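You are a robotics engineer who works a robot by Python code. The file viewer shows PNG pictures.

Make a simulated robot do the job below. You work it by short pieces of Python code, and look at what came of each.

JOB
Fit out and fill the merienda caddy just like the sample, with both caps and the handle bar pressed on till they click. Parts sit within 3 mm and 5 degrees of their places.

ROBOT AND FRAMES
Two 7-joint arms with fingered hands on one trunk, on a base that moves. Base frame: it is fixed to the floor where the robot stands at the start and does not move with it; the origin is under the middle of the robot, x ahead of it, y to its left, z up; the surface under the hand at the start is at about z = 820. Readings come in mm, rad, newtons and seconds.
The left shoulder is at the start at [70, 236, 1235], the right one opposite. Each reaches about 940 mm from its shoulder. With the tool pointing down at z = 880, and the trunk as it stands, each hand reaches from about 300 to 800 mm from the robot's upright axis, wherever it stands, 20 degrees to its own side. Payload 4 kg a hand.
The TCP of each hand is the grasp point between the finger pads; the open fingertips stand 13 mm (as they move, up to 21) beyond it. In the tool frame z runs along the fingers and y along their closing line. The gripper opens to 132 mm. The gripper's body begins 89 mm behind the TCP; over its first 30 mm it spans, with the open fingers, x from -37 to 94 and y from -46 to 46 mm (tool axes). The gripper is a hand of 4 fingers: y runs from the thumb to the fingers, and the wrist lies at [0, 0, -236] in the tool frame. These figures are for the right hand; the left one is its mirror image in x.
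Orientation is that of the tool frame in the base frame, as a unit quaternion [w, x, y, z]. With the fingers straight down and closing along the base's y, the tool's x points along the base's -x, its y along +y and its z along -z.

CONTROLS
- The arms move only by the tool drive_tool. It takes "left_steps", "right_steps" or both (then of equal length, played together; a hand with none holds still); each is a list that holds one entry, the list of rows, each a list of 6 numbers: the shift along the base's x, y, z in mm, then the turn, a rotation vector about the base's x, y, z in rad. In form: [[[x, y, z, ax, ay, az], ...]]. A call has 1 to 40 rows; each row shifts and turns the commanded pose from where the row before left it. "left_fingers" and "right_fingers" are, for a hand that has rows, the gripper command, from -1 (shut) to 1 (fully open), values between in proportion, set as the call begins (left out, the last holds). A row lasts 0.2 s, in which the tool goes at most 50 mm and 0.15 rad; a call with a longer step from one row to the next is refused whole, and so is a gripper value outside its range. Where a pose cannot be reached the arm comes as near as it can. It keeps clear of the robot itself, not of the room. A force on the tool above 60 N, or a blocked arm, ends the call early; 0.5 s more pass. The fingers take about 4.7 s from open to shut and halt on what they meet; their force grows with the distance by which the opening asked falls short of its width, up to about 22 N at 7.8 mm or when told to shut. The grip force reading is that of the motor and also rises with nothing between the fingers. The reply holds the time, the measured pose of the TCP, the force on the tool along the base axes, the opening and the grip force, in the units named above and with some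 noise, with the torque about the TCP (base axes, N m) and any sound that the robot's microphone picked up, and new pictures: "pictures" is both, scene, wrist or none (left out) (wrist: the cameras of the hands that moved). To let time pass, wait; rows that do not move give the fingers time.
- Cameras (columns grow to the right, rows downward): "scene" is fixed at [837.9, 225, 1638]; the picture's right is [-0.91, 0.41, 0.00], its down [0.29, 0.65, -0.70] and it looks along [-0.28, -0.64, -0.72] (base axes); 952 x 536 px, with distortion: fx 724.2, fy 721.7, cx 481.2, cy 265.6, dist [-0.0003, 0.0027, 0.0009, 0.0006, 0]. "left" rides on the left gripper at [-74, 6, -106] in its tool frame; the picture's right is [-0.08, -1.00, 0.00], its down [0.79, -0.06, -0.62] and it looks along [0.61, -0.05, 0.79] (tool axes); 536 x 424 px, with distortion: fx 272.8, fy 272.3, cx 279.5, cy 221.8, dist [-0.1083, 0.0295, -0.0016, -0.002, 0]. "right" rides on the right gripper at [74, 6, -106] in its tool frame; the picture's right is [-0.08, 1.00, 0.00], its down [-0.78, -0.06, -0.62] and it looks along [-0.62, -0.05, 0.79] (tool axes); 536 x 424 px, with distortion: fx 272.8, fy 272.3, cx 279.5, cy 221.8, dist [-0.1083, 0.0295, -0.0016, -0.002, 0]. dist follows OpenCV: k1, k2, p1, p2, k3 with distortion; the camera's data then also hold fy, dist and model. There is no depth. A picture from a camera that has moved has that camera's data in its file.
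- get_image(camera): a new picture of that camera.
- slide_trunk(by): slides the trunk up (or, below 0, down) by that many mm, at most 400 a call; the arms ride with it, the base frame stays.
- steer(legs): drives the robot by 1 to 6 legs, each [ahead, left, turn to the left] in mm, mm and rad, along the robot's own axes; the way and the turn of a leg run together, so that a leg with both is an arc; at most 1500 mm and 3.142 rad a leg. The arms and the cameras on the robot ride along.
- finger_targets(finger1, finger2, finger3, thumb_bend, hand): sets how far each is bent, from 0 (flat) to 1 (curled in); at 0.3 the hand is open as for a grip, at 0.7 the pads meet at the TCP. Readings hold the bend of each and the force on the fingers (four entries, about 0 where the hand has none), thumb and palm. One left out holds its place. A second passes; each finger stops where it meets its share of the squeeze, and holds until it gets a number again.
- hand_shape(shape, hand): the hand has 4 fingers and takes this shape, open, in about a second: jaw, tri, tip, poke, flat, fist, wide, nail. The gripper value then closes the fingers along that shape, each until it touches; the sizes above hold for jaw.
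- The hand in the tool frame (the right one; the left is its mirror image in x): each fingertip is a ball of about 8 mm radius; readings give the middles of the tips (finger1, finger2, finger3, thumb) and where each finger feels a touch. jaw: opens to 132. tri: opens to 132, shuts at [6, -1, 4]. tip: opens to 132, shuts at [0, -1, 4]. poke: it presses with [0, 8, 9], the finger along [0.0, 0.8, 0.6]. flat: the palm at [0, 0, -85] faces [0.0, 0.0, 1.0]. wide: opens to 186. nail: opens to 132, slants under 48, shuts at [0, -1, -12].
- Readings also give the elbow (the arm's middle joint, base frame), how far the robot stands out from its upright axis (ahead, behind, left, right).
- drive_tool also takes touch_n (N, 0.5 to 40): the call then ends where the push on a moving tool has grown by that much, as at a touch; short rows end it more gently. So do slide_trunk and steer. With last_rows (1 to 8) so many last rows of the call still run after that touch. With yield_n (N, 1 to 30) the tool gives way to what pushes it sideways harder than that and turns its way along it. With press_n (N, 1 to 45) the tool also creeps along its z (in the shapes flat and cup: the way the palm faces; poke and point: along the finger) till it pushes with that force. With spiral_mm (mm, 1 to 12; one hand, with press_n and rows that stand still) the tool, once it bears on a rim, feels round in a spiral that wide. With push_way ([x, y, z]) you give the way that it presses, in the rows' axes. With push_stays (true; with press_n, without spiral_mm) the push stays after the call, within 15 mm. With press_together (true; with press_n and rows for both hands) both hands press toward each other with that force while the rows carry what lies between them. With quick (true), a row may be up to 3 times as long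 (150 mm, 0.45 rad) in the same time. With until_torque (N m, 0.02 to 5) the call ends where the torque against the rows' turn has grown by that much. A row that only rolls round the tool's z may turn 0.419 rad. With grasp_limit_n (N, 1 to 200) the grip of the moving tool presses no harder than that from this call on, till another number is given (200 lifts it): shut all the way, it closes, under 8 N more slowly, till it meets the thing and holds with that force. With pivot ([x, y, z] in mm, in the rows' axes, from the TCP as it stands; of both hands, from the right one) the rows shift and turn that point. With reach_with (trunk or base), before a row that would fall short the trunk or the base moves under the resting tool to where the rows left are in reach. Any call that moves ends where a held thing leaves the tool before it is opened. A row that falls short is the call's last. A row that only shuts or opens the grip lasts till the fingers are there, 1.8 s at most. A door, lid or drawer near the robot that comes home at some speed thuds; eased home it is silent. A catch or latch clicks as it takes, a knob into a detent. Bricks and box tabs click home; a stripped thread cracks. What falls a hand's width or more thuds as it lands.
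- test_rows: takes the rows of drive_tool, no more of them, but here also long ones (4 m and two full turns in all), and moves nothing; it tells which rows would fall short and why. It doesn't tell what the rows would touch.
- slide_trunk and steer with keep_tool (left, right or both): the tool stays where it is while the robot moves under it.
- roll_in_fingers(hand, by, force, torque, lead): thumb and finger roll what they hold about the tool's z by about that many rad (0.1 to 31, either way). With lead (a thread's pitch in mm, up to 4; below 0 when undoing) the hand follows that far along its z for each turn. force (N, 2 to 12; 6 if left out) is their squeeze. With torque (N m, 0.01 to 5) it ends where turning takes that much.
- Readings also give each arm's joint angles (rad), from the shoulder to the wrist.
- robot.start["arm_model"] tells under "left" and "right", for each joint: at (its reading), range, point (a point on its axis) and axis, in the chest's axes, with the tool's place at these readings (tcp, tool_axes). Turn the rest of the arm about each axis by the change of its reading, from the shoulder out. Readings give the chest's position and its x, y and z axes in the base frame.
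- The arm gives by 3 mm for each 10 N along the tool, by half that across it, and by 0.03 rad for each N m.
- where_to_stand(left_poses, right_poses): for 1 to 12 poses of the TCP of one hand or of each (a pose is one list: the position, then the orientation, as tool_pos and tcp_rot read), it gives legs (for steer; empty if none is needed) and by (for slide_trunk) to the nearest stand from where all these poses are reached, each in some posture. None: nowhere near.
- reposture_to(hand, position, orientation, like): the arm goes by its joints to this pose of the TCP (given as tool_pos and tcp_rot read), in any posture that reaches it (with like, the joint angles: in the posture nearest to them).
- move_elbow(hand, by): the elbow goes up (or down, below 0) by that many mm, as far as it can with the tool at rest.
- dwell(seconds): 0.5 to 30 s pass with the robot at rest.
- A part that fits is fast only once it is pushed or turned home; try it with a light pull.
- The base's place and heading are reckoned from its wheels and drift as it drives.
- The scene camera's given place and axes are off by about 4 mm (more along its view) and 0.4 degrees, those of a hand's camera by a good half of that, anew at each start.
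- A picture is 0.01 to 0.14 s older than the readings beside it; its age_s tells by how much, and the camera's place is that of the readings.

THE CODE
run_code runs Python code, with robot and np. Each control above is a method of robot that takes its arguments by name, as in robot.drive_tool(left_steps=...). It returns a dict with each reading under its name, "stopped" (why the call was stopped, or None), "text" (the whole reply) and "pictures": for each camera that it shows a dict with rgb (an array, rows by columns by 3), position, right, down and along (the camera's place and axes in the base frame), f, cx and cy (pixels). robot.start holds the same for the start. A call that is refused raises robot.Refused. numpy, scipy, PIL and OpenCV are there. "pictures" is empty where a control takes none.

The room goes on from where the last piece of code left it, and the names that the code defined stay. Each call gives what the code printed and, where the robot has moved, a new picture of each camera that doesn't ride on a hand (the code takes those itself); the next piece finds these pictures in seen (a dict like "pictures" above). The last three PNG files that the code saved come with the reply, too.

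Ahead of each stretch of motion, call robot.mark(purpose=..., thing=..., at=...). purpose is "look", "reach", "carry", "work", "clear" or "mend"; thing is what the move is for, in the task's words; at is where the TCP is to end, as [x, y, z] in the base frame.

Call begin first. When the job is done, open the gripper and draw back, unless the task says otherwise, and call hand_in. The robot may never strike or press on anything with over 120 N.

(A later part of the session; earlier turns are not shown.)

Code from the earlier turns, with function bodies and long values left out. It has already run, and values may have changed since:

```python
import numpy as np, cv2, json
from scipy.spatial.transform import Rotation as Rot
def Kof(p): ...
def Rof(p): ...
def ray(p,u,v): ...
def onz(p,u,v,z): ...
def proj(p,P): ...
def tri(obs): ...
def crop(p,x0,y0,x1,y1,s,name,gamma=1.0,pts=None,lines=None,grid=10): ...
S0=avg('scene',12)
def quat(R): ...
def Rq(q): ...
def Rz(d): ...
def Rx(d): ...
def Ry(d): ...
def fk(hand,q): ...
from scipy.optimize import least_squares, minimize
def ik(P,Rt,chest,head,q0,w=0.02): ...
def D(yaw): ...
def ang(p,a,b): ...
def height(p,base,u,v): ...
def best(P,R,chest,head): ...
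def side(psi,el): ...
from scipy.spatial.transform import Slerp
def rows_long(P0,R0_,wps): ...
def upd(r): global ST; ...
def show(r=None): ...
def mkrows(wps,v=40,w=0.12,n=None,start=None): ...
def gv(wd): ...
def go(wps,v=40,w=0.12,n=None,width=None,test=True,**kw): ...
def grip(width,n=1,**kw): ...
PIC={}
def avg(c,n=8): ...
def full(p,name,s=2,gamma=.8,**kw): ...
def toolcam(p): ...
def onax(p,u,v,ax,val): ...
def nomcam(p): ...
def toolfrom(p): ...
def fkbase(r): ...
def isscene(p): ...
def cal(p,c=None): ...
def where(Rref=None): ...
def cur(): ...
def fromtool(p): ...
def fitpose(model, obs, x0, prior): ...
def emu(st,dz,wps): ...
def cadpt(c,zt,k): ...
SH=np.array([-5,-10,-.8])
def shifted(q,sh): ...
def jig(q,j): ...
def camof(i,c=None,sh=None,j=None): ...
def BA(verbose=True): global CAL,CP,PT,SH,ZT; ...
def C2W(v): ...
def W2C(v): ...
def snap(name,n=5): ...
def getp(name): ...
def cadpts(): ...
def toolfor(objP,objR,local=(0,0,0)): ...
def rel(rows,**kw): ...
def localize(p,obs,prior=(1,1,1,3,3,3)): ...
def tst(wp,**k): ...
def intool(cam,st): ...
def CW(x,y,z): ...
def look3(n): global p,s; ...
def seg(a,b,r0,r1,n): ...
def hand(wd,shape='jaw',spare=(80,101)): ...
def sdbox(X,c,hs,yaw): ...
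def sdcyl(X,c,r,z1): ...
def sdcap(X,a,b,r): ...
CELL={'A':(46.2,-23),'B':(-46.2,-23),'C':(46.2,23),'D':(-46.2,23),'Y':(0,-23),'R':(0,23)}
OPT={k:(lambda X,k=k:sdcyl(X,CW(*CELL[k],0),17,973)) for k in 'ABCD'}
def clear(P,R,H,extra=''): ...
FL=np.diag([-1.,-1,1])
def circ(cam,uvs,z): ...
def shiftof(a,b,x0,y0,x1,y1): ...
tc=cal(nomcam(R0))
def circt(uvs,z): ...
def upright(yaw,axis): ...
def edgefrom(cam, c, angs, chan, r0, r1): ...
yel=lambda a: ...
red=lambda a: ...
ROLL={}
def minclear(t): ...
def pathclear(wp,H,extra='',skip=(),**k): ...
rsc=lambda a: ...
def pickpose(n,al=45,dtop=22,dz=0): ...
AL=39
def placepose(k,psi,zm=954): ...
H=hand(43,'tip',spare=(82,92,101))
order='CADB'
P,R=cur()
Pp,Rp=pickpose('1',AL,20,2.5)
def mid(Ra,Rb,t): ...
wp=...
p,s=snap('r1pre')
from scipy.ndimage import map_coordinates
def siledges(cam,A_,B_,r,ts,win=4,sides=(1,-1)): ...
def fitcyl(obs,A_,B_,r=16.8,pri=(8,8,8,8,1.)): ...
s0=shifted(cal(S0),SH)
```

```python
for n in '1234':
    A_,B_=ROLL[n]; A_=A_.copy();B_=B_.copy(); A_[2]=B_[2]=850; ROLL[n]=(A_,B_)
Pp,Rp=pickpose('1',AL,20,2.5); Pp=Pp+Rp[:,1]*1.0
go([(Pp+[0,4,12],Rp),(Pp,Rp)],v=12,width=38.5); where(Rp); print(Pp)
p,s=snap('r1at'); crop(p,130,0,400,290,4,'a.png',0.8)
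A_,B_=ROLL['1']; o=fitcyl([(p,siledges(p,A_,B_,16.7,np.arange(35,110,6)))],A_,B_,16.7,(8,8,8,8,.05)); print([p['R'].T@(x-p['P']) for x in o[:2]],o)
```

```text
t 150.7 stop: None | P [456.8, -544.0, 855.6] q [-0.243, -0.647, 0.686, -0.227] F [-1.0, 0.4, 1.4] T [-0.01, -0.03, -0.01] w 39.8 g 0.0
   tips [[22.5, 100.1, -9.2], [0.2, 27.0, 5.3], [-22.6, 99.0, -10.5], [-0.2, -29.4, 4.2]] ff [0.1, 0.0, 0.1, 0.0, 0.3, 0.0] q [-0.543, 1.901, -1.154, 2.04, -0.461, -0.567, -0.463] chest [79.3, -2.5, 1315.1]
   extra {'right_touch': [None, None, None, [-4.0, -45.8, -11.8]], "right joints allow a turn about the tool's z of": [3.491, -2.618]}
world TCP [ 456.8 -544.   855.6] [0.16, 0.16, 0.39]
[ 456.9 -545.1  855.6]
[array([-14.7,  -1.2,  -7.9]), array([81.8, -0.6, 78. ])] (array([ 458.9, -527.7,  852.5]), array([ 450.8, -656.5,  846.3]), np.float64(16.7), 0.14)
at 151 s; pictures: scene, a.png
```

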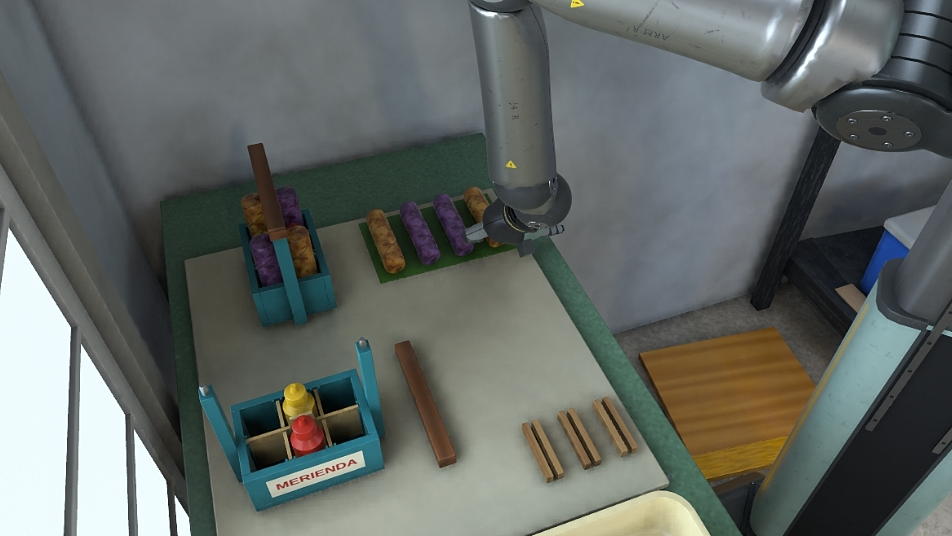

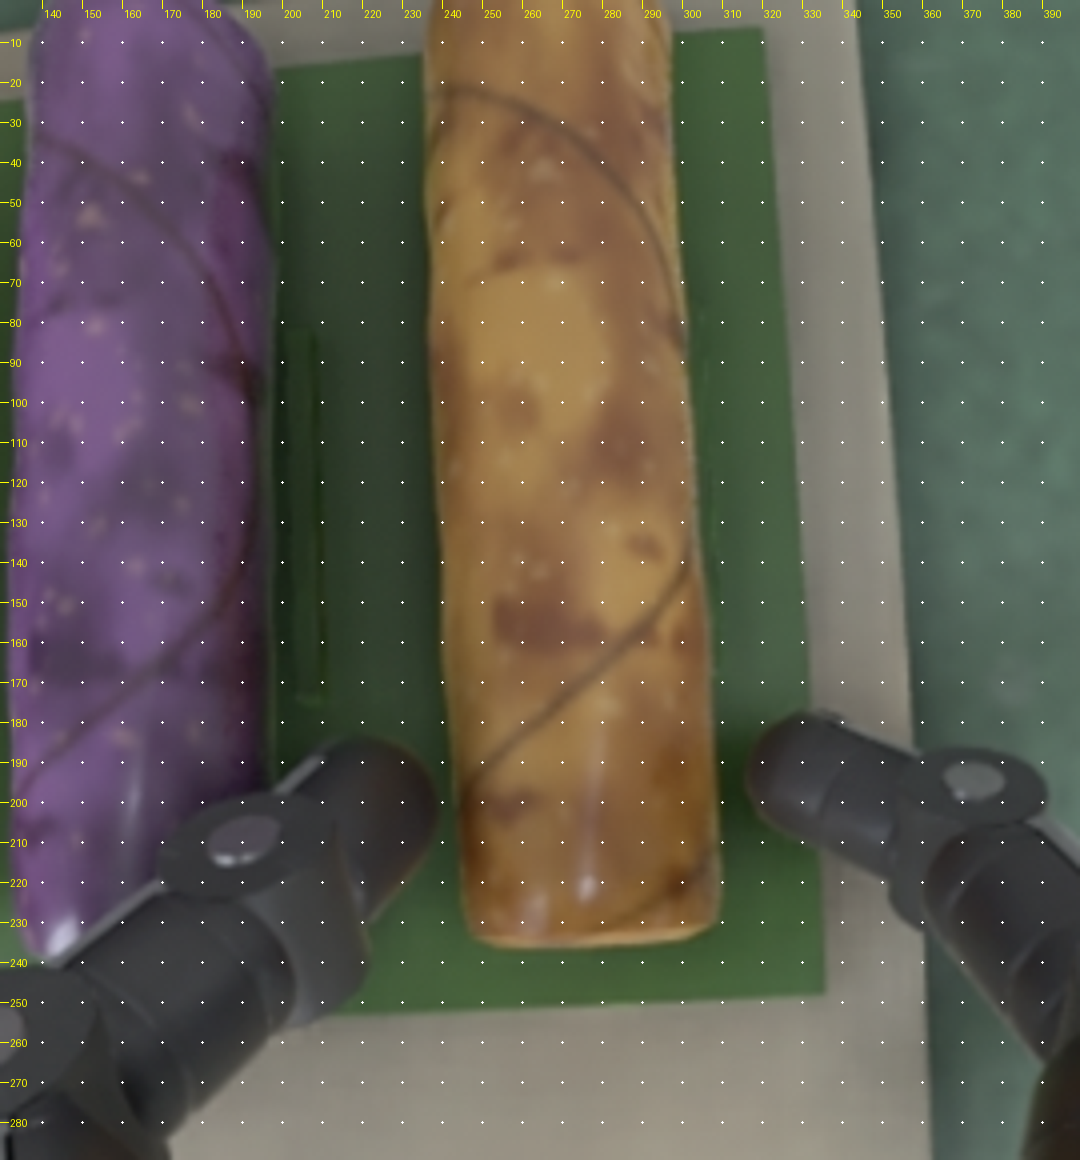

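```python
print(cur()); print(ROLL, AL)
```

```text
(array([ 456.8, -544. ,  855.6]), array([[-0. , -1. , -0. ],
       [-0.8,  0.1, -0.6],
       [ 0.6,  0. , -0.8]]))
{'1': (array([ 459.1, -527.7,  850. ]), array([ 450.5, -656.4,  850. ])), '2': (array([ 515.6, -532. ,  850. ]), array([ 507.2, -660. ,  850. ])), '3': (array([ 571.6, -536.4,  850. ]), array([ 563.5, -664.5,  850. ])), '4': (array([ 627.9, -539.9,  850. ]), array([ 619.4, -668. ,  850. ]))} 39
at 151 s; pictures: none, as the robot has not moved
```

```python
p,s=snap('r1pre2')
full(p,'a.png'); full(s,'b.png',s=2)
crop(s,380,120,700,330,4,'c.png',.8,grid=20)
print(FL)
```

```text
[[-1.  0.  0.]
 [ 0. -1.  0.]
 [ 0.  0.  1.]]
at 151 s; pictures: a.png, b.png, c.png
```

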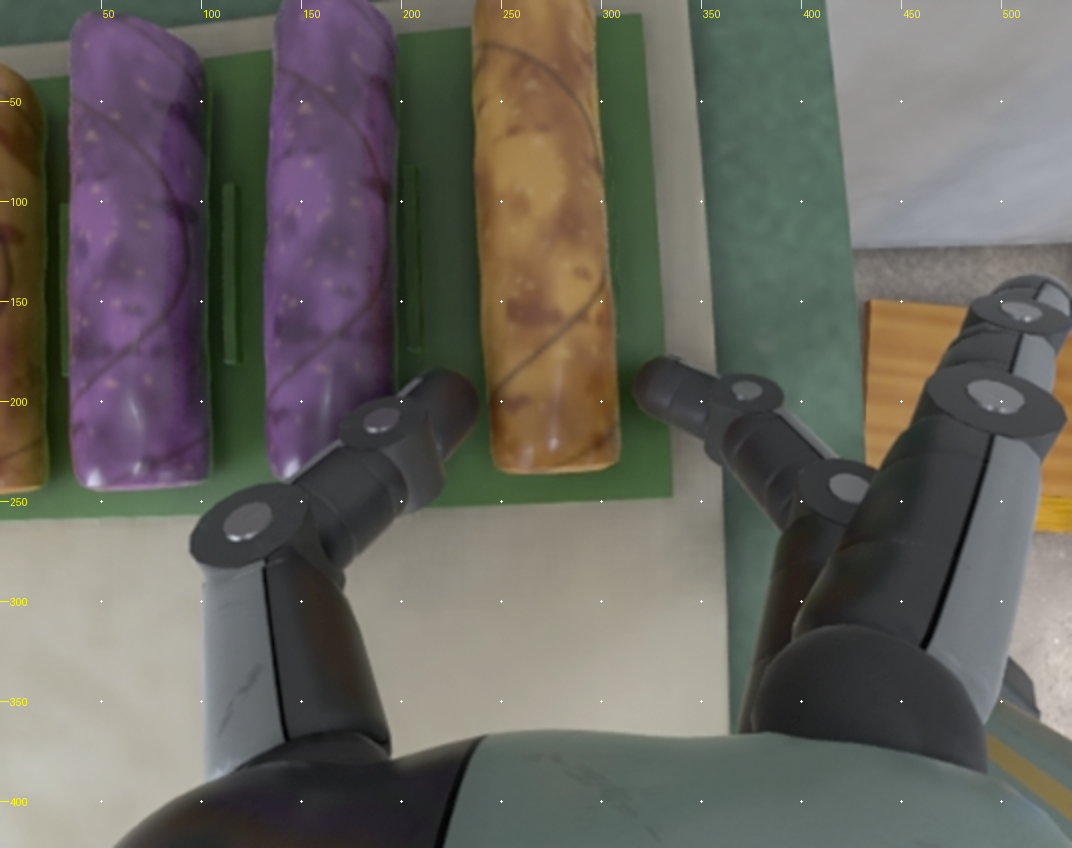

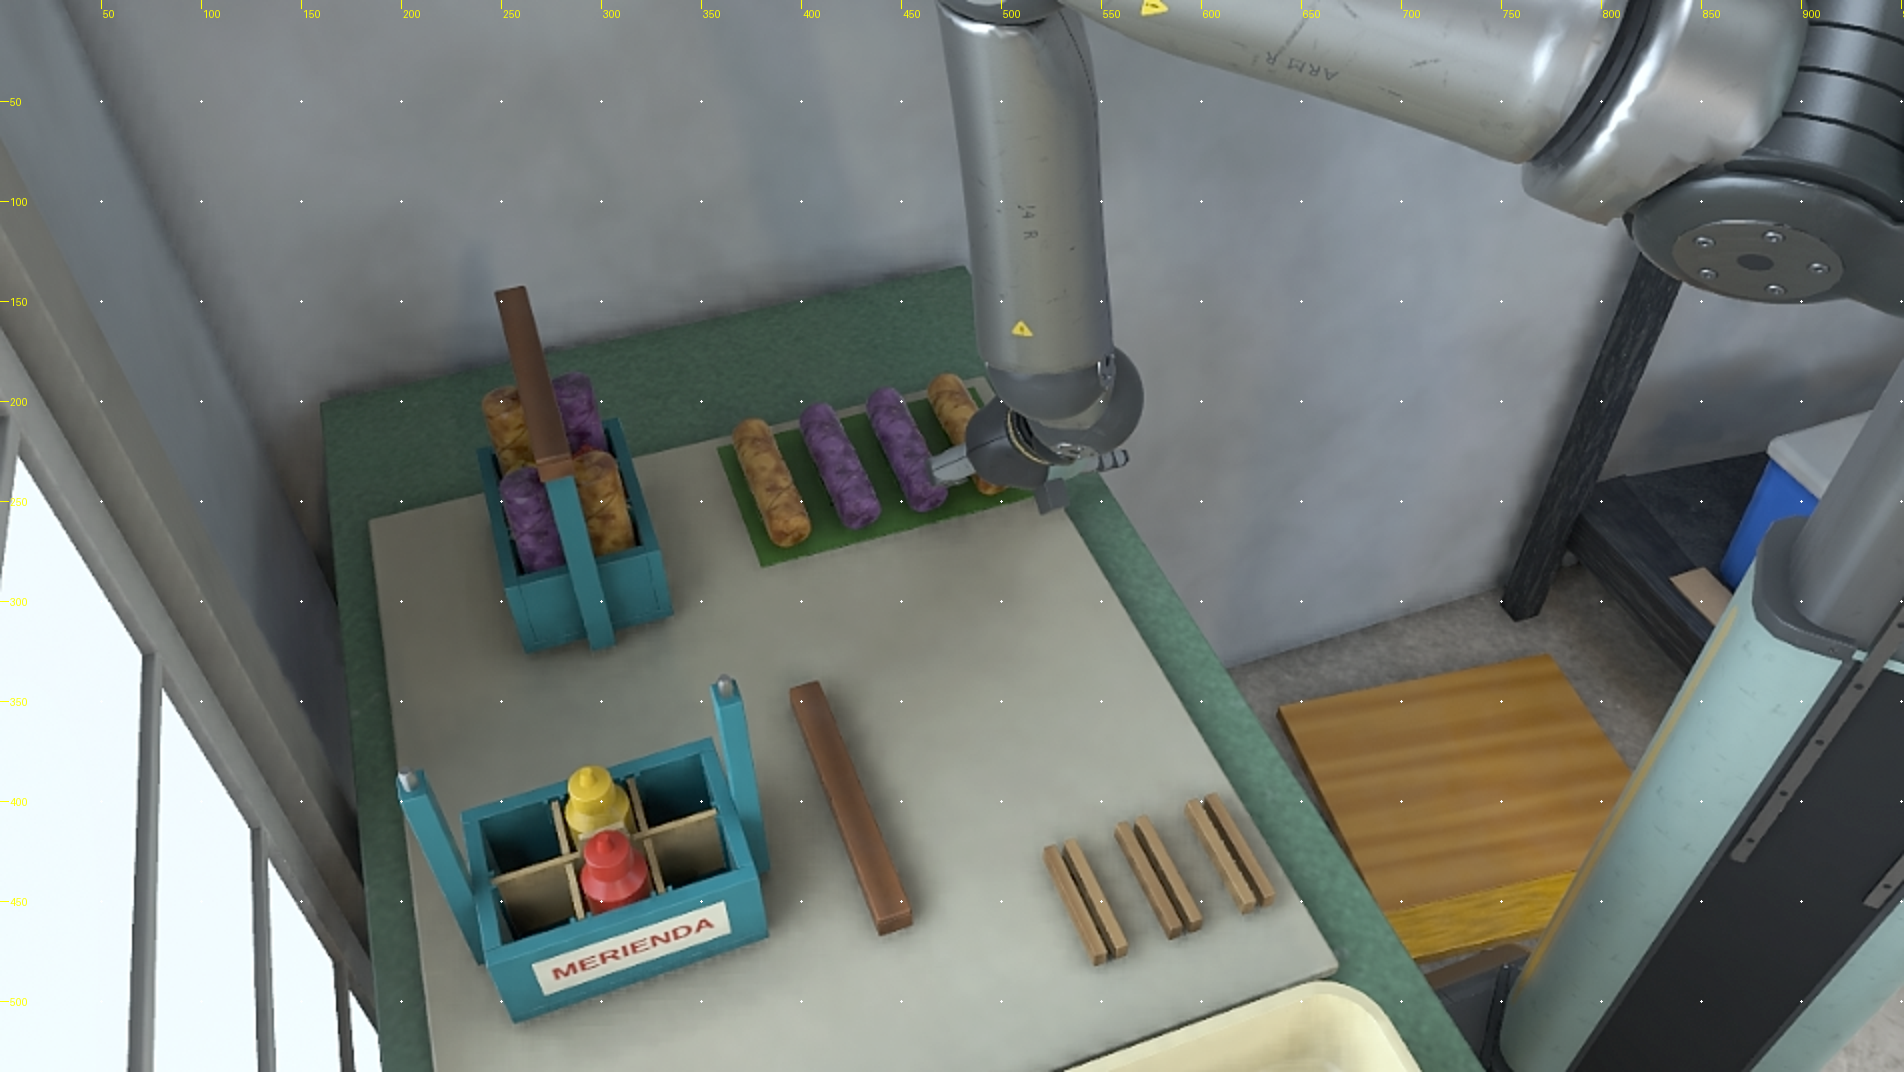

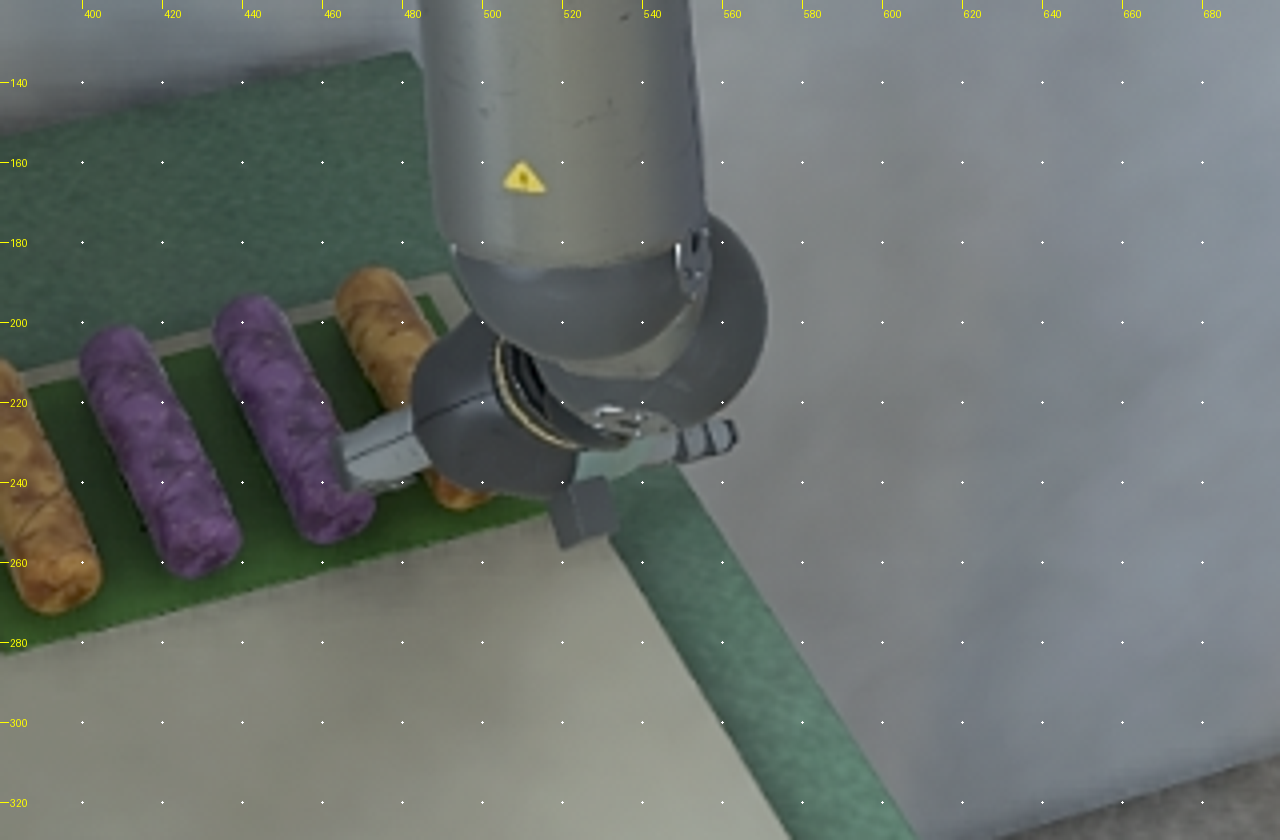

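```python
r=grip(0,n=4,grasp_limit_n=11)
p,s=snap('r1grip')
full(p,'a.png')
```

```text
t 152.6 stop: None | P [457.2, -543.9, 855.4] q [-0.243, -0.647, 0.686, -0.227] F [-1.1, 0.2, -0.1] T [0.0, 0.01, 0.01] w 29.3 g 10.9
   tips [[22.7, 88.5, -1.5], [0.5, 21.9, 5.4], [-22.9, 82.1, 1.3], [-0.1, -23.1, 3.5]] ff [0.1, 9.4, 0.0, 0.0, 9.4, 0.1] q [-0.543, 1.901, -1.154, 2.039, -0.461, -0.565, -0.463] chest [79.5, -2.6, 1315.1]
   extra {'right_mean force': [0.14, -0.02, -0.05], 'right_touch': [None, [-0.3, 15.8, 4.2], None, [0.8, -16.7, 1.9]], "right joints allow a turn about the tool's z of": [3.491, -2.618]}
at 153 s; pictures: scene, a.png
```

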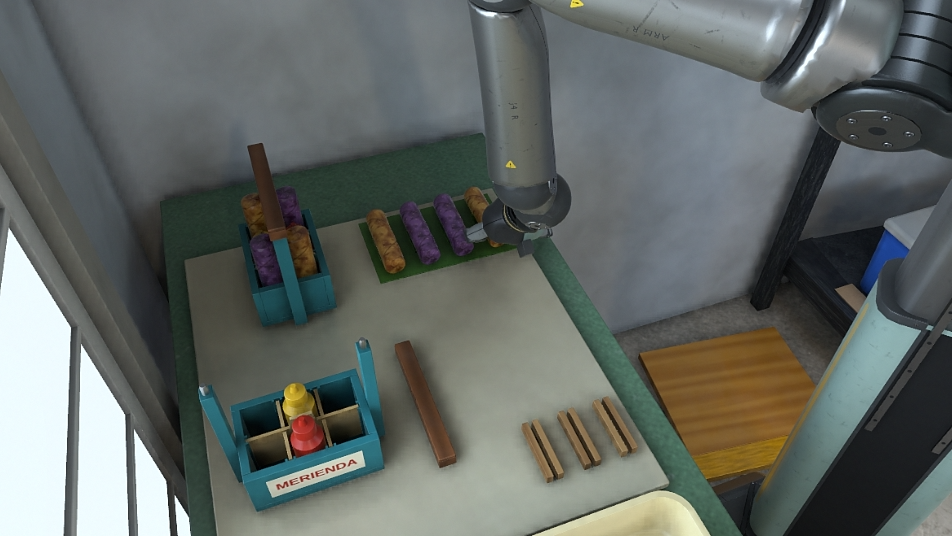

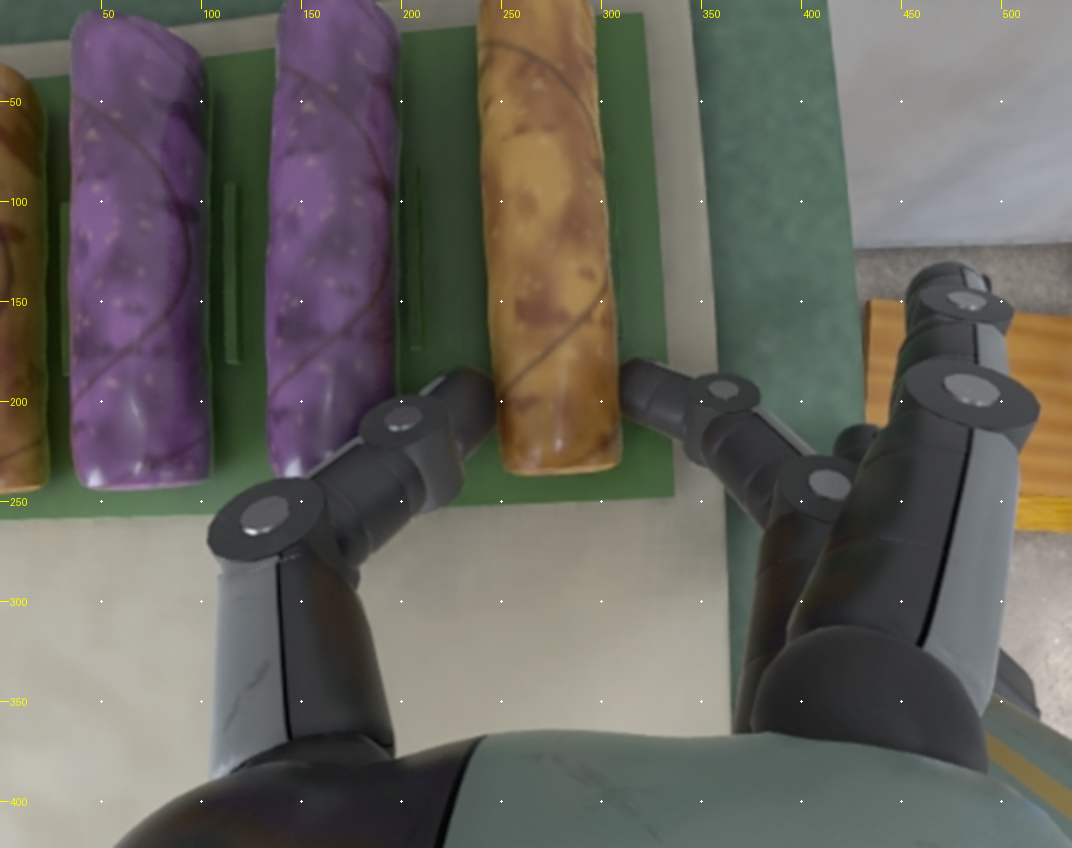

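```python
def rollH(a=None,m=None):
    a=np.array([np.cos(np.radians(AL)),0,np.sin(np.radians(AL))]) if a is None else a
    m=np.array([-1.6,0,5.9]) if m is None else m
    return np.array(seg(m-a*6,m+a*95,17,17,14),float)
P0,R0=cur()
Pp,Rp=placepose('C',146)
H=np.r_[hand(30,'tip',(80,92)),rollH()]
print(Pp, np.degrees(Rot.from_matrix(Rp@R0.T).magnitude()))
for t in np.linspace(0,1,6):
    Rm=mid(R0,Rp,t); print(round(t,1),np.round(Rm@[.777,0,.629],2).tolist(),np.round(Rm[:,2],2).tolist())
R1=Rot.from_rotvec(-R0[:,1]*np.radians(14)).as_matrix()@R0
print(R1@[.777,0,.629])
wp=[(P0+[0,0,60],R1)]
print(tst(wp,v=15)); pathclear(wp,H,'YR234',v=15)
```

```text
[ 870.  -267.9  956.5] 139.03164266160917
0.0 [-0.06, -1.0, -0.0] [-0.04, -0.63, -0.78]
0.2 [-0.33, -0.92, -0.23] [0.05, -0.49, -0.87]
0.4 [-0.48, -0.72, -0.5] [0.21, -0.39, -0.9]
0.6 [-0.46, -0.47, -0.75] [0.38, -0.34, -0.86]
0.8 [-0.29, -0.21, -0.93] [0.54, -0.36, -0.76]
1.0 [-0.0, 0.0, -1.0] [0.64, -0.43, -0.63]
[-0.1 -1.  -0.2]
(6, 'every row is in reach')
0:table 4:table 11:table 21:table 30:2 32:2
at 153 s; pictures: scene
```

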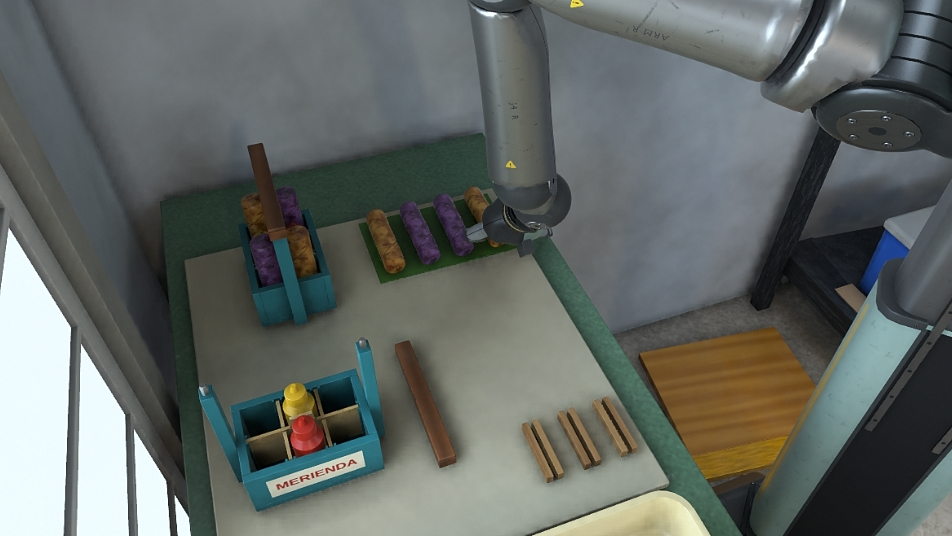

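```python
robot.mark(purpose='carry',thing='golden roll',at=[float(x) for x in Pp])
r=go(wp,v=15)
p,s=snap('r1lift')
full(p,'a.png'); crop(s,380,100,700,310,4,'c.png',.8,grid=20)
```

```text
t 154.3 stop: None | P [459.0, -545.4, 915.4] q [-0.156, -0.669, 0.711, -0.15] F [0.0, -0.2, -0.8] T [0.04, -0.01, -0.02] w 29.2 g 11.1
   tips [[23.6, 78.1, 4.5], [0.5, 21.9, 5.4], [-23.2, 77.2, 3.7], [-0.1, -23.1, 3.5]] ff [0.0, 9.2, 0.0, 0.0, 9.3, 0.1] q [-0.539, 2.143, -1.503, 2.11, 0.159, -0.286, -0.705] chest [79.5, -2.6, 1314.9]
   extra {'right_touch': [None, [0.3, 16.5, 5.3], None, [0.1, -15.9, 3.0]], "right joints allow a turn about the tool's z of": [3.84, -2.443]}
at 154 s; pictures: scene, a.png, c.png
```

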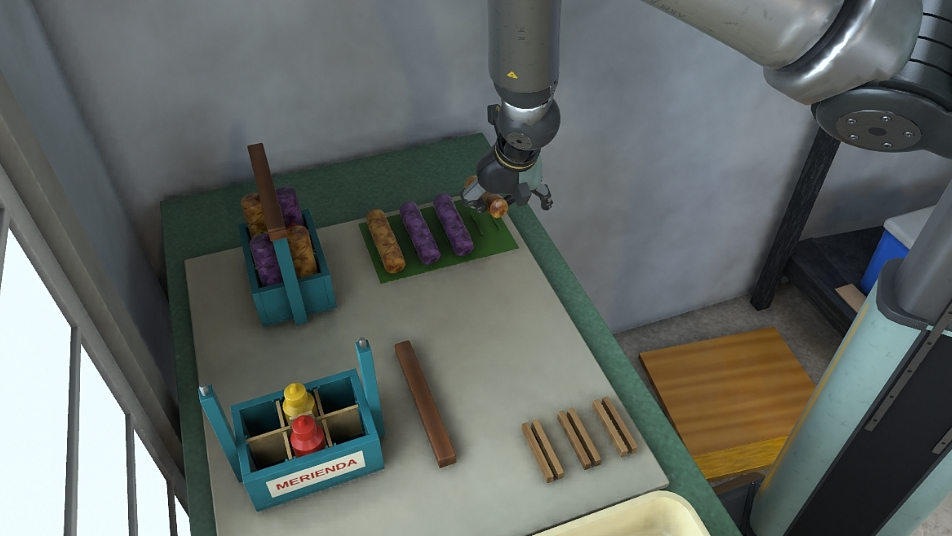

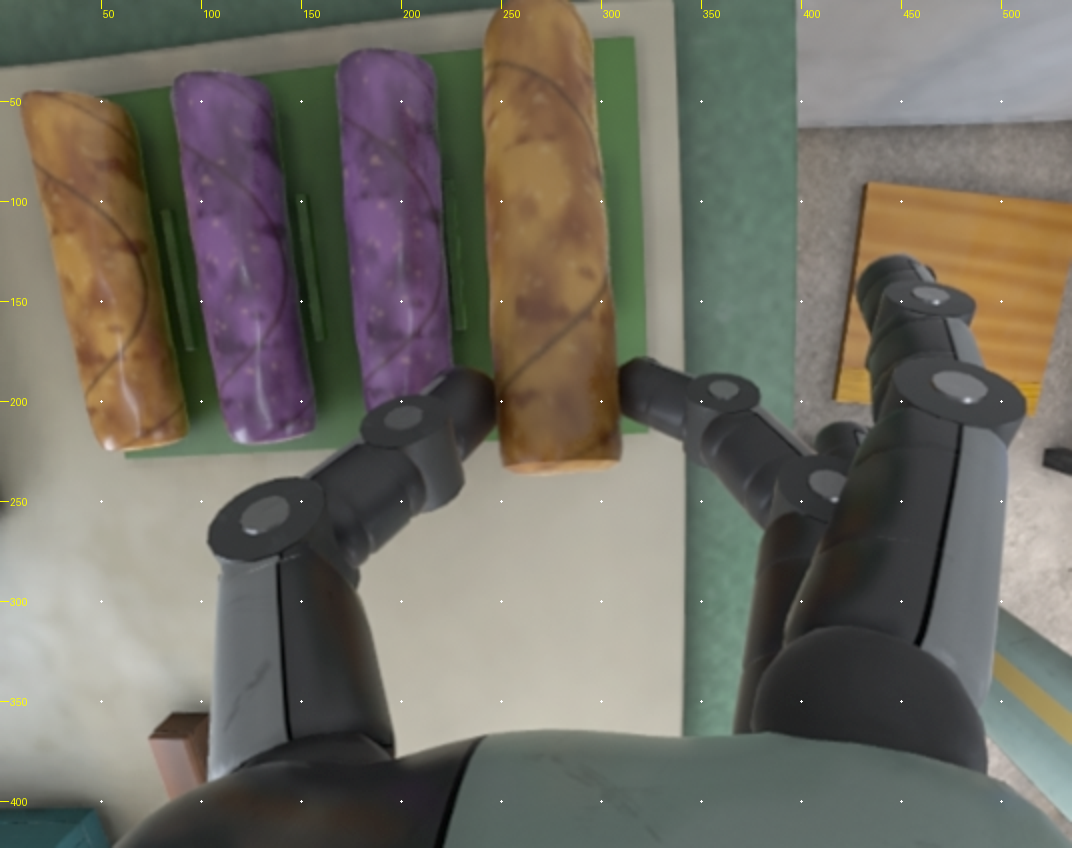

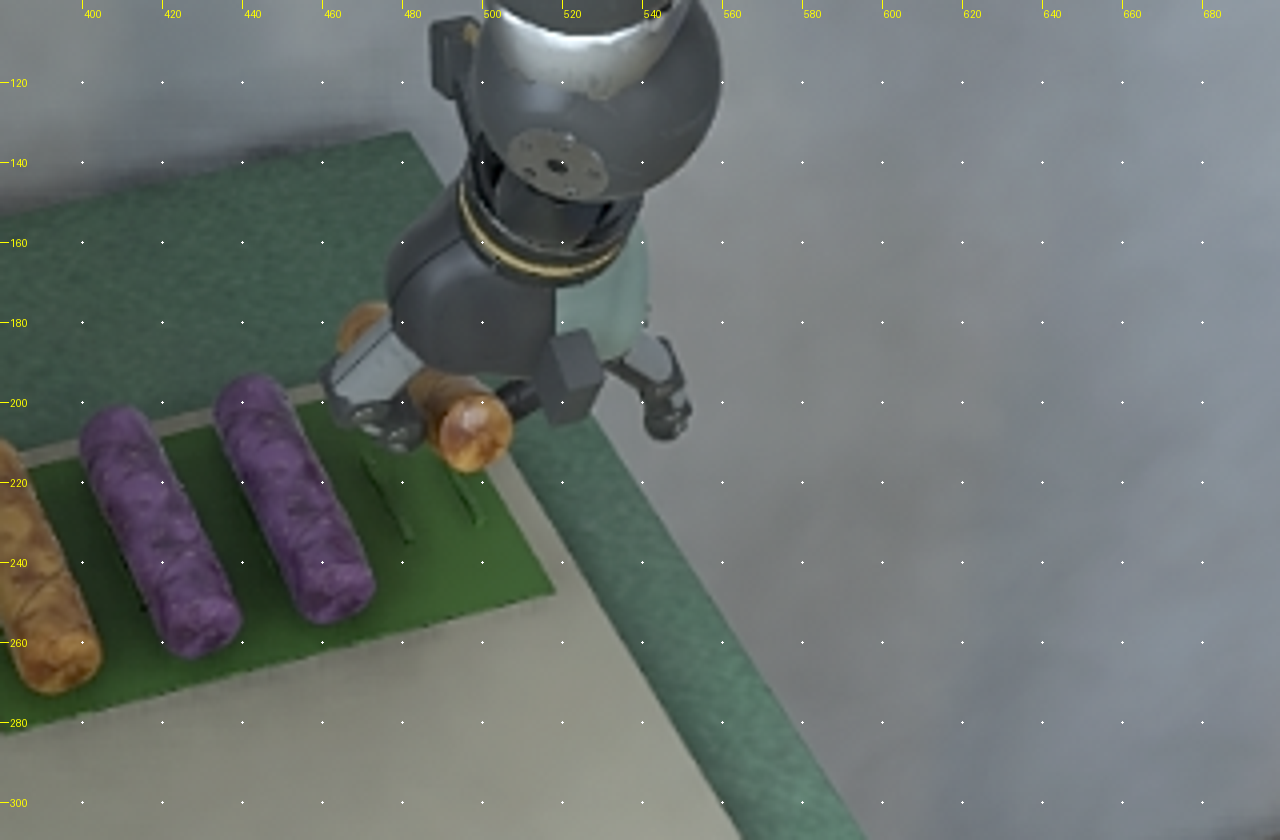

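```python
P0,R0=cur()
a2=np.array([np.cos(np.radians(47)),0,np.sin(np.radians(47))])
H=np.r_[hand(30,'tip',(77,88)),rollH(),rollH(a2)]
Pa=Pp+[0,0,82]
wp=[(np.array([530,-440,1015.]),mid(R0,Rp,.3)),(np.array([730,-205,1090.]),mid(R0,Rp,.82)),(np.array([845,-225,1075.]),Rp),(Pa,Rp)]
print(tst(wp,v=35,w=.11)); print(pathclear(wp,H,'YR234',v=35,w=.11))
```

```text
(25, 'right hand would fall short: row 12, 13, 14, 15 (row 12: joint 4 at its end (1 is at the shoulder); short by 32.0 mm and 0.105 rad; another posture of the arm reaches the last pose; with reach_with the robot looks for a place from which the rows are in reach)')
25:table 27:2 31:2 37:2 45:2 52:2 59:2 69:2 84:2 105:2 117:table 123:table 108:post- 92:post- 75:post- 59:post- 45:post- 38:post- 36:post- 38:post- 37:R 34:R 24:R 9:post+ 4:post+
4
at 154 s; pictures: scene
```

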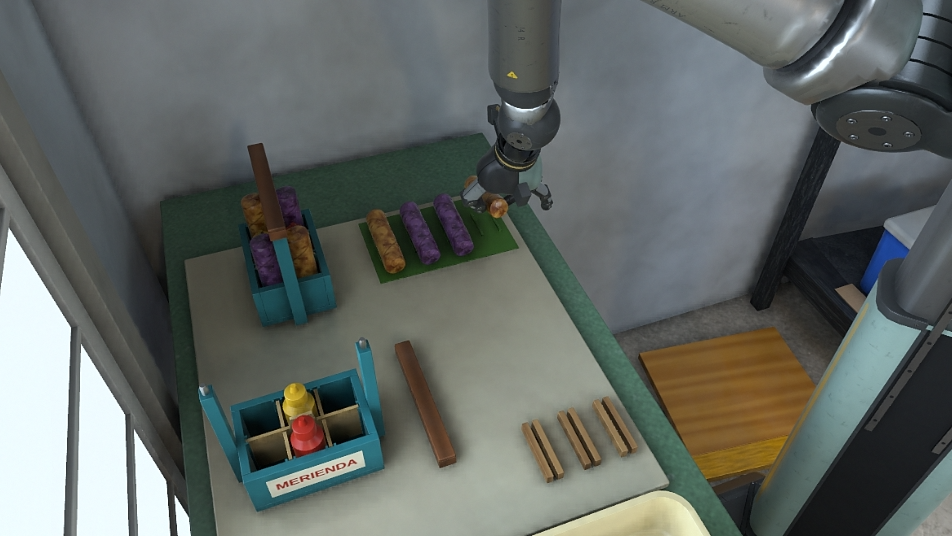

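```python
H=np.r_[hand(30,'tip',(77,88)),rollH(),rollH(a2)]
Rp2=side(146,44)@FL
Pa=Pp+[-3,1,82]
wp=[(np.array([560,-480,1020.]),mid(R0,Rp2,.3)),(np.array([760,-385,1085.]),mid(R0,Rp2,.8)),(np.array([852,-310,1085.]),Rp2),(Pa+[0,0,25],Rp2),(Pa,Rp2)]
print(tst(wp,v=35,w=.11)); print(pathclear(wp,H,'YR234',v=35,w=.11))
```

```text
(26, 'every row is in reach')
25:2 25:2 27:2 33:2 42:2 51:2 61:2 70:2 78:2 82:3 89:3 100:3 101:post- 79:post- 60:post- 49:post- 38:post- 29:post- 30:post- 48:post- 37:Y 27:Y 21:post+ 15:post+ 11:R 7:R
7
at 154 s; pictures: scene
```

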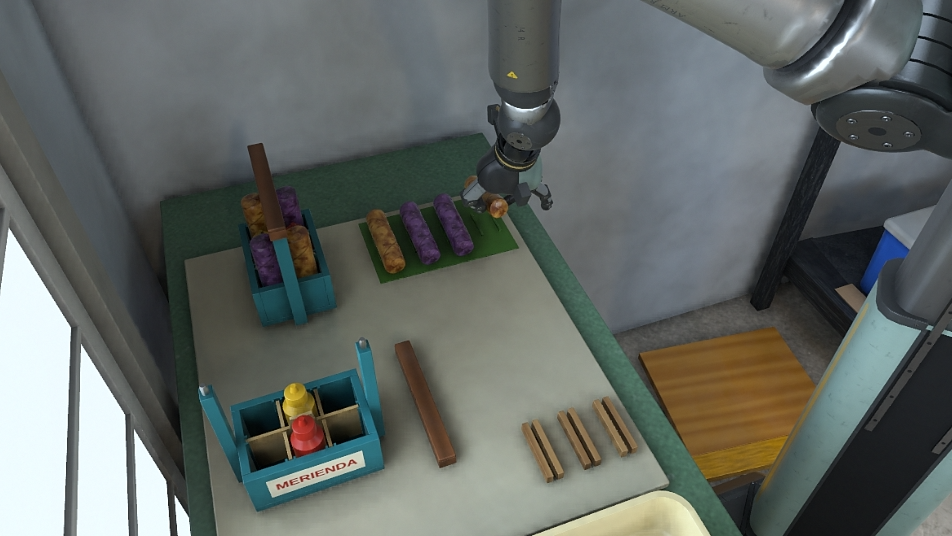

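```python
Pa=Pp+[-1,1,92]
wp=[(np.array([560,-480,1020.]),mid(R0,Rp2,.3)),(np.array([760,-388,1088.]),mid(R0,Rp2,.8)),(np.array([855,-310,1088.]),Rp2),(Pa+[0,0,18],Rp2),(Pa,Rp2)]
assert pathclear(wp,H,'YR234',v=35,w=.11)>=8
r=go(wp,v=35,w=.11)
p,s=snap('r1above')
full(p,'a.png',pts=cadpts()); crop(s,180,300,420,520,5,'c.png',.8,grid=20)
```

```text
25:2 25:2 27:2 33:2 42:2 52:2 62:2 71:2 79:3 84:3 93:3 105:3 93:post- 72:post- 57:post- 52:post- 35:post- 33:post- 42:post- 47:Y 31:Y 22:post+ 13:post+ 13:post+ 13:R
t 160.5 stop: None | P [868.9, -267.8, 1047.8] q [0.376, 0.269, 0.88, -0.111] F [-0.6, -0.3, -0.9] T [0.0, 0.02, -0.01] w 29.1 g 10.9
   tips [[23.6, 78.1, 4.5], [0.5, 21.9, 5.4], [-23.2, 77.2, 3.7], [-0.1, -23.1, 3.5]] ff [0.0, 9.3, 0.1, 0.1, 9.4, 0.0] q [-0.222, 1.892, -0.176, 1.85, -1.147, -0.613, 1.649] chest [80.9, -0.3, 1315.5]
   extra {'right_touch': [None, [-0.3, 15.6, 4.9], None, [0.2, -16.5, 3.1]], "right joints allow a turn about the tool's z of": [1.396, -5.061]}
at 161 s; pictures: scene, a.png, c.png
```

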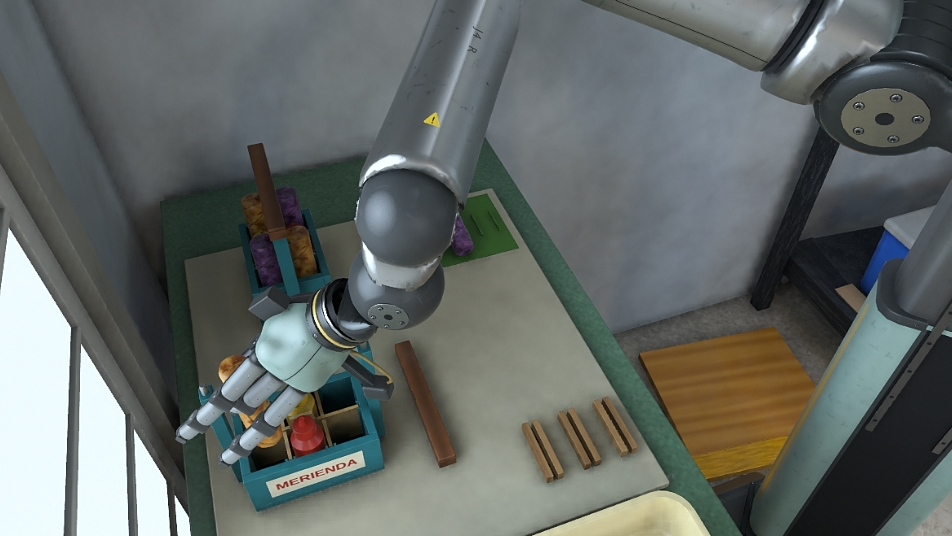

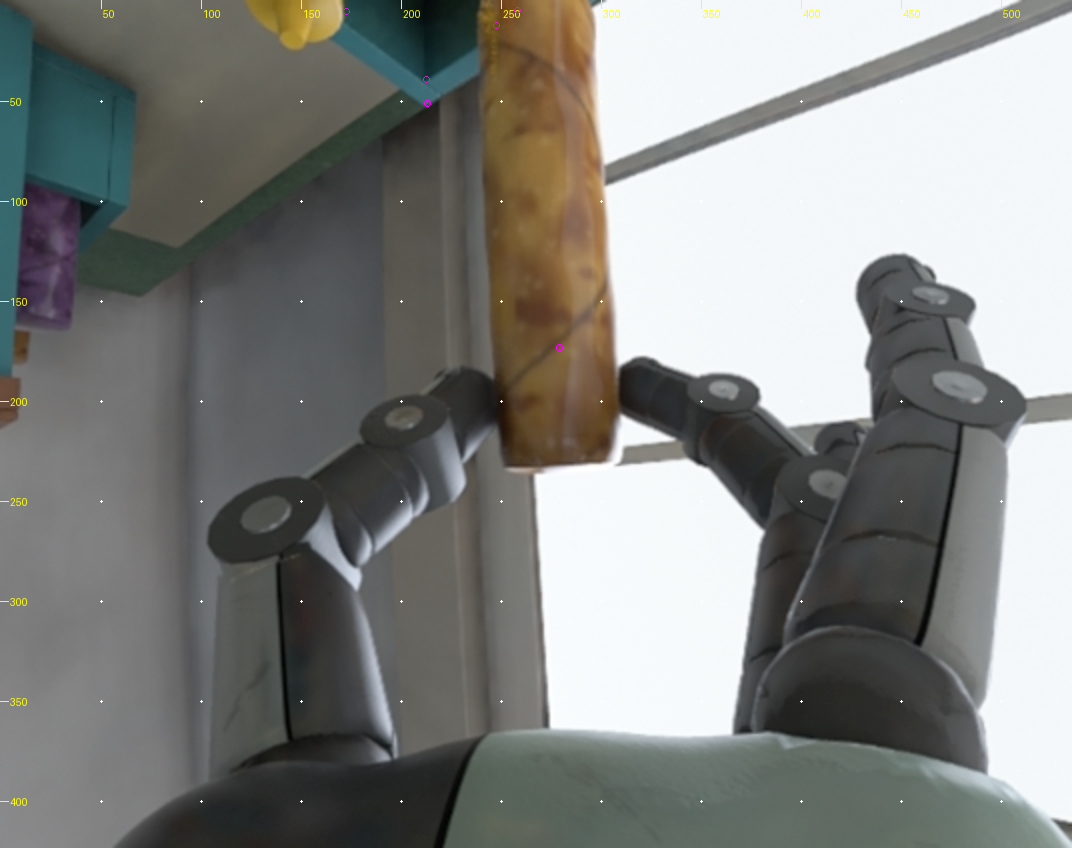

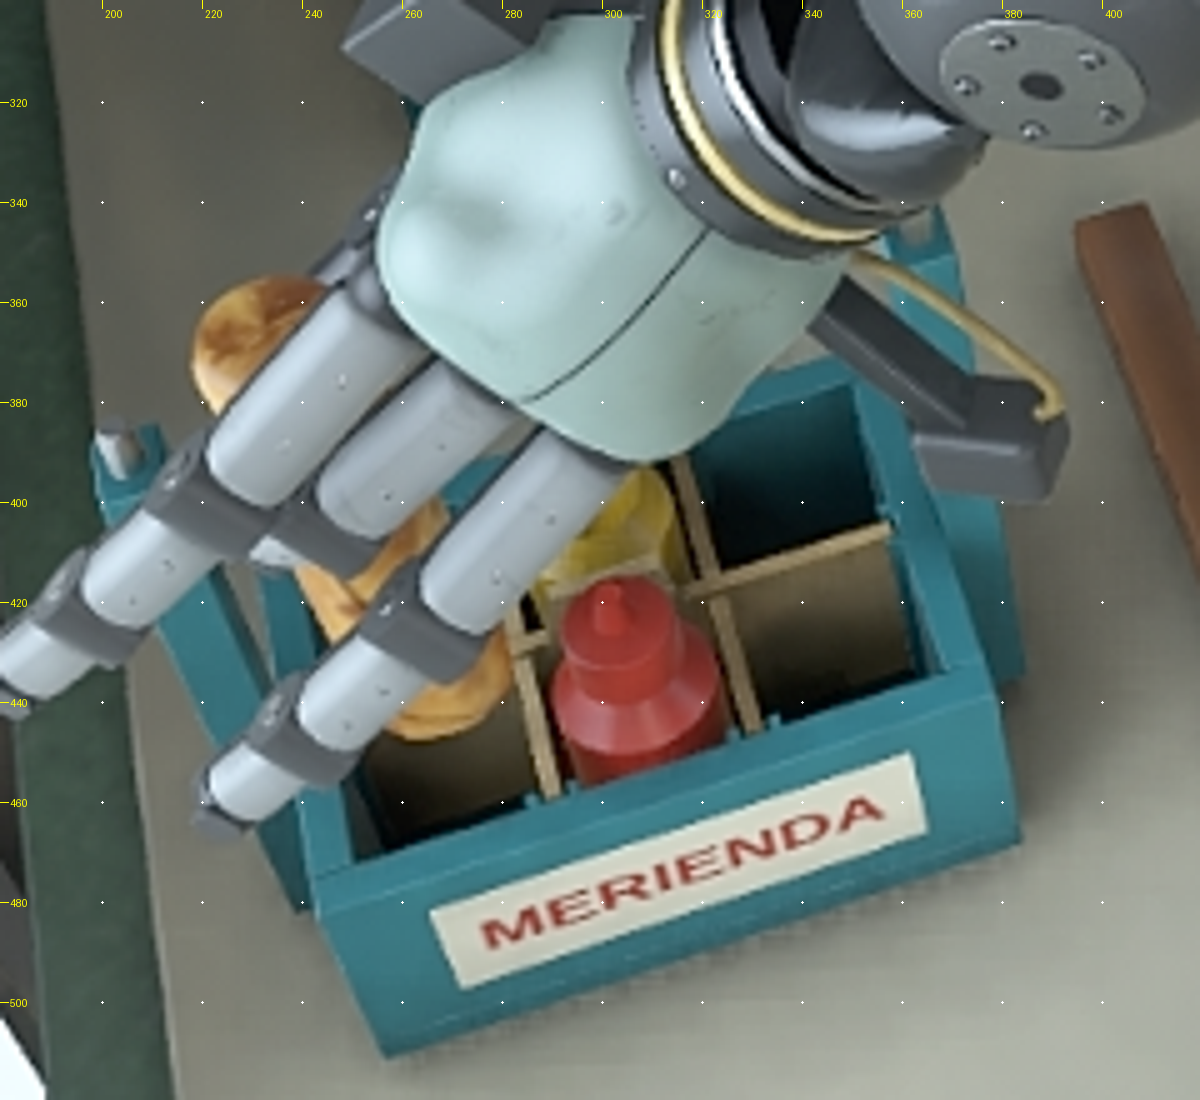

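```python
def poseof(name):
    st=PIC[name][0]['st']; q=st['right_tcp_rot']; return np.array(st['right_tool_pos'],float),Rot.from_quat([q[1],q[2],q[3],q[0]]).as_matrix()
def hp(im,s1=1.,s2=6.):
    g=np.log(im.astype(np.float32).mean(2)+8); return cv2.GaussianBlur(g,(0,0),s1)
def trackroll(n0,n1,key,ROLLP=None):
    P,R=poseof(n0); A_,B_=ROLLP or ROLL[key]; A_=R.T@(A_-P); B_=R.T@(B_-P); u=(B_-A_)/np.linalg.norm(B_-A_)
    v=tc['position']-A_; v-=u*(v@u); v/=np.linalg.norm(v); n=np.cross(u,v)
    ts=np.arange(5,92,.5); ph=np.radians(np.arange(-58,59,2.5))
    X=(A_[None,None]+ts[:,None,None]*u+16.7*(np.cos(ph)[None,:,None]*v+np.sin(ph)[None,:,None]*n)).reshape(-1,3); m=np.array([0,0,4.])
    def samp(I,X):
        U=proj(tc,X); g=map_coordinates(I,[U[:,1],U[:,0]],order=1,mode='nearest').reshape(len(ts),len(ph))
        g=g-cv2.GaussianBlur(g,(0,0),sigmaX=.3,sigmaY=14); return (g/g.std()).ravel()
    T=lambda x,X:(X-m)@Rot.from_rotvec(np.radians(x[3:])).as_matrix().T+m+x[:3]
    x=np.zeros(6)
    for s1 in (3,1.5,.8):
        I0=hp(PIC[n0][0]['rgb'],s1); I1=hp(PIC[n1][0]['rgb'],s1); g0=samp(I0,X)
        o=least_squares(lambda x:np.r_[(samp(I1,T(x,X))-g0)*.3,x[:3]/1.,x[3:]/10],x,diff_step=None,x_scale=1,method='lm',jac='2-point') if False else least_squares(lambda y:np.r_[(samp(I1,T(y-100,X))-g0)*.3,(y[:3]-100)/1.,(y[3:]-100)/10],x+100,diff_step=5e-4)
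        x=o.x-100
    print('track',np.round(x,2).tolist(),'ncc',round(float(np.mean(samp(I1,T(x,X))*g0)),2))
    return T(x,np.array([A_,B_]))
# roll pose at the grip
pg,sg=getp('r1grip')
A_,B_=ROLL['1']
e=siledges(pg,A_,B_,16.7,np.arange(35,100,4))
A1,B1,rr,res=fitcyl([(pg,e)],A_,B_,16.7,pri=(8,.3,8,.3,1.)); print(A1,B1,rr,res)
for nm in ('r1lift','r1above'):
    E=trackroll('r1grip',nm,'1',(A1,B1)); P,R=poseof(nm); W=P+E@R.T; u=(E[1]-E[0]); print(E,np.degrees(np.arctan2(u[2],u[0])),W)
print('cell',CW(*CELL['C'],900))
ring=lambda c,r=16.7:np.array([c+[r*np.cos(a),r*np.sin(a),0] for a in np.arange(0,6.28,.3)])
crop(s,200,340,320,480,8,'c.png',.8,grid=20,pts=np.r_[ring(W[0]-[0,0,2]),ring(W[1]+[0,0,2]),cadpts()])
```

```text
[ 458.1 -527.6  850. ] [ 450.5 -656.4  850. ] 15.9 0.15
track [-0.73, 0.06, 1.78, -0.31, -4.32, -0.46] ncc 0.94
[[-16.    0.2  -5.5]
 [ 78.1  -0.2  82.9]] 43.196257882637056 [[ 459.8 -528.6  913.6]
 [ 453.  -651.   873.3]]
track [-1.21, -0.54, 3.4, 0.37, 2.11, 0.97] ncc 0.81
[[-17.6  -0.7  -2.1]
 [ 85.7   0.5  75.2]] 36.77016299229913 [[ 877.4 -274.4 1061.9]
 [ 865.3 -263.9  933.9]]
cell [ 874.6 -271.   900. ]
at 161 s; pictures: c.png
```

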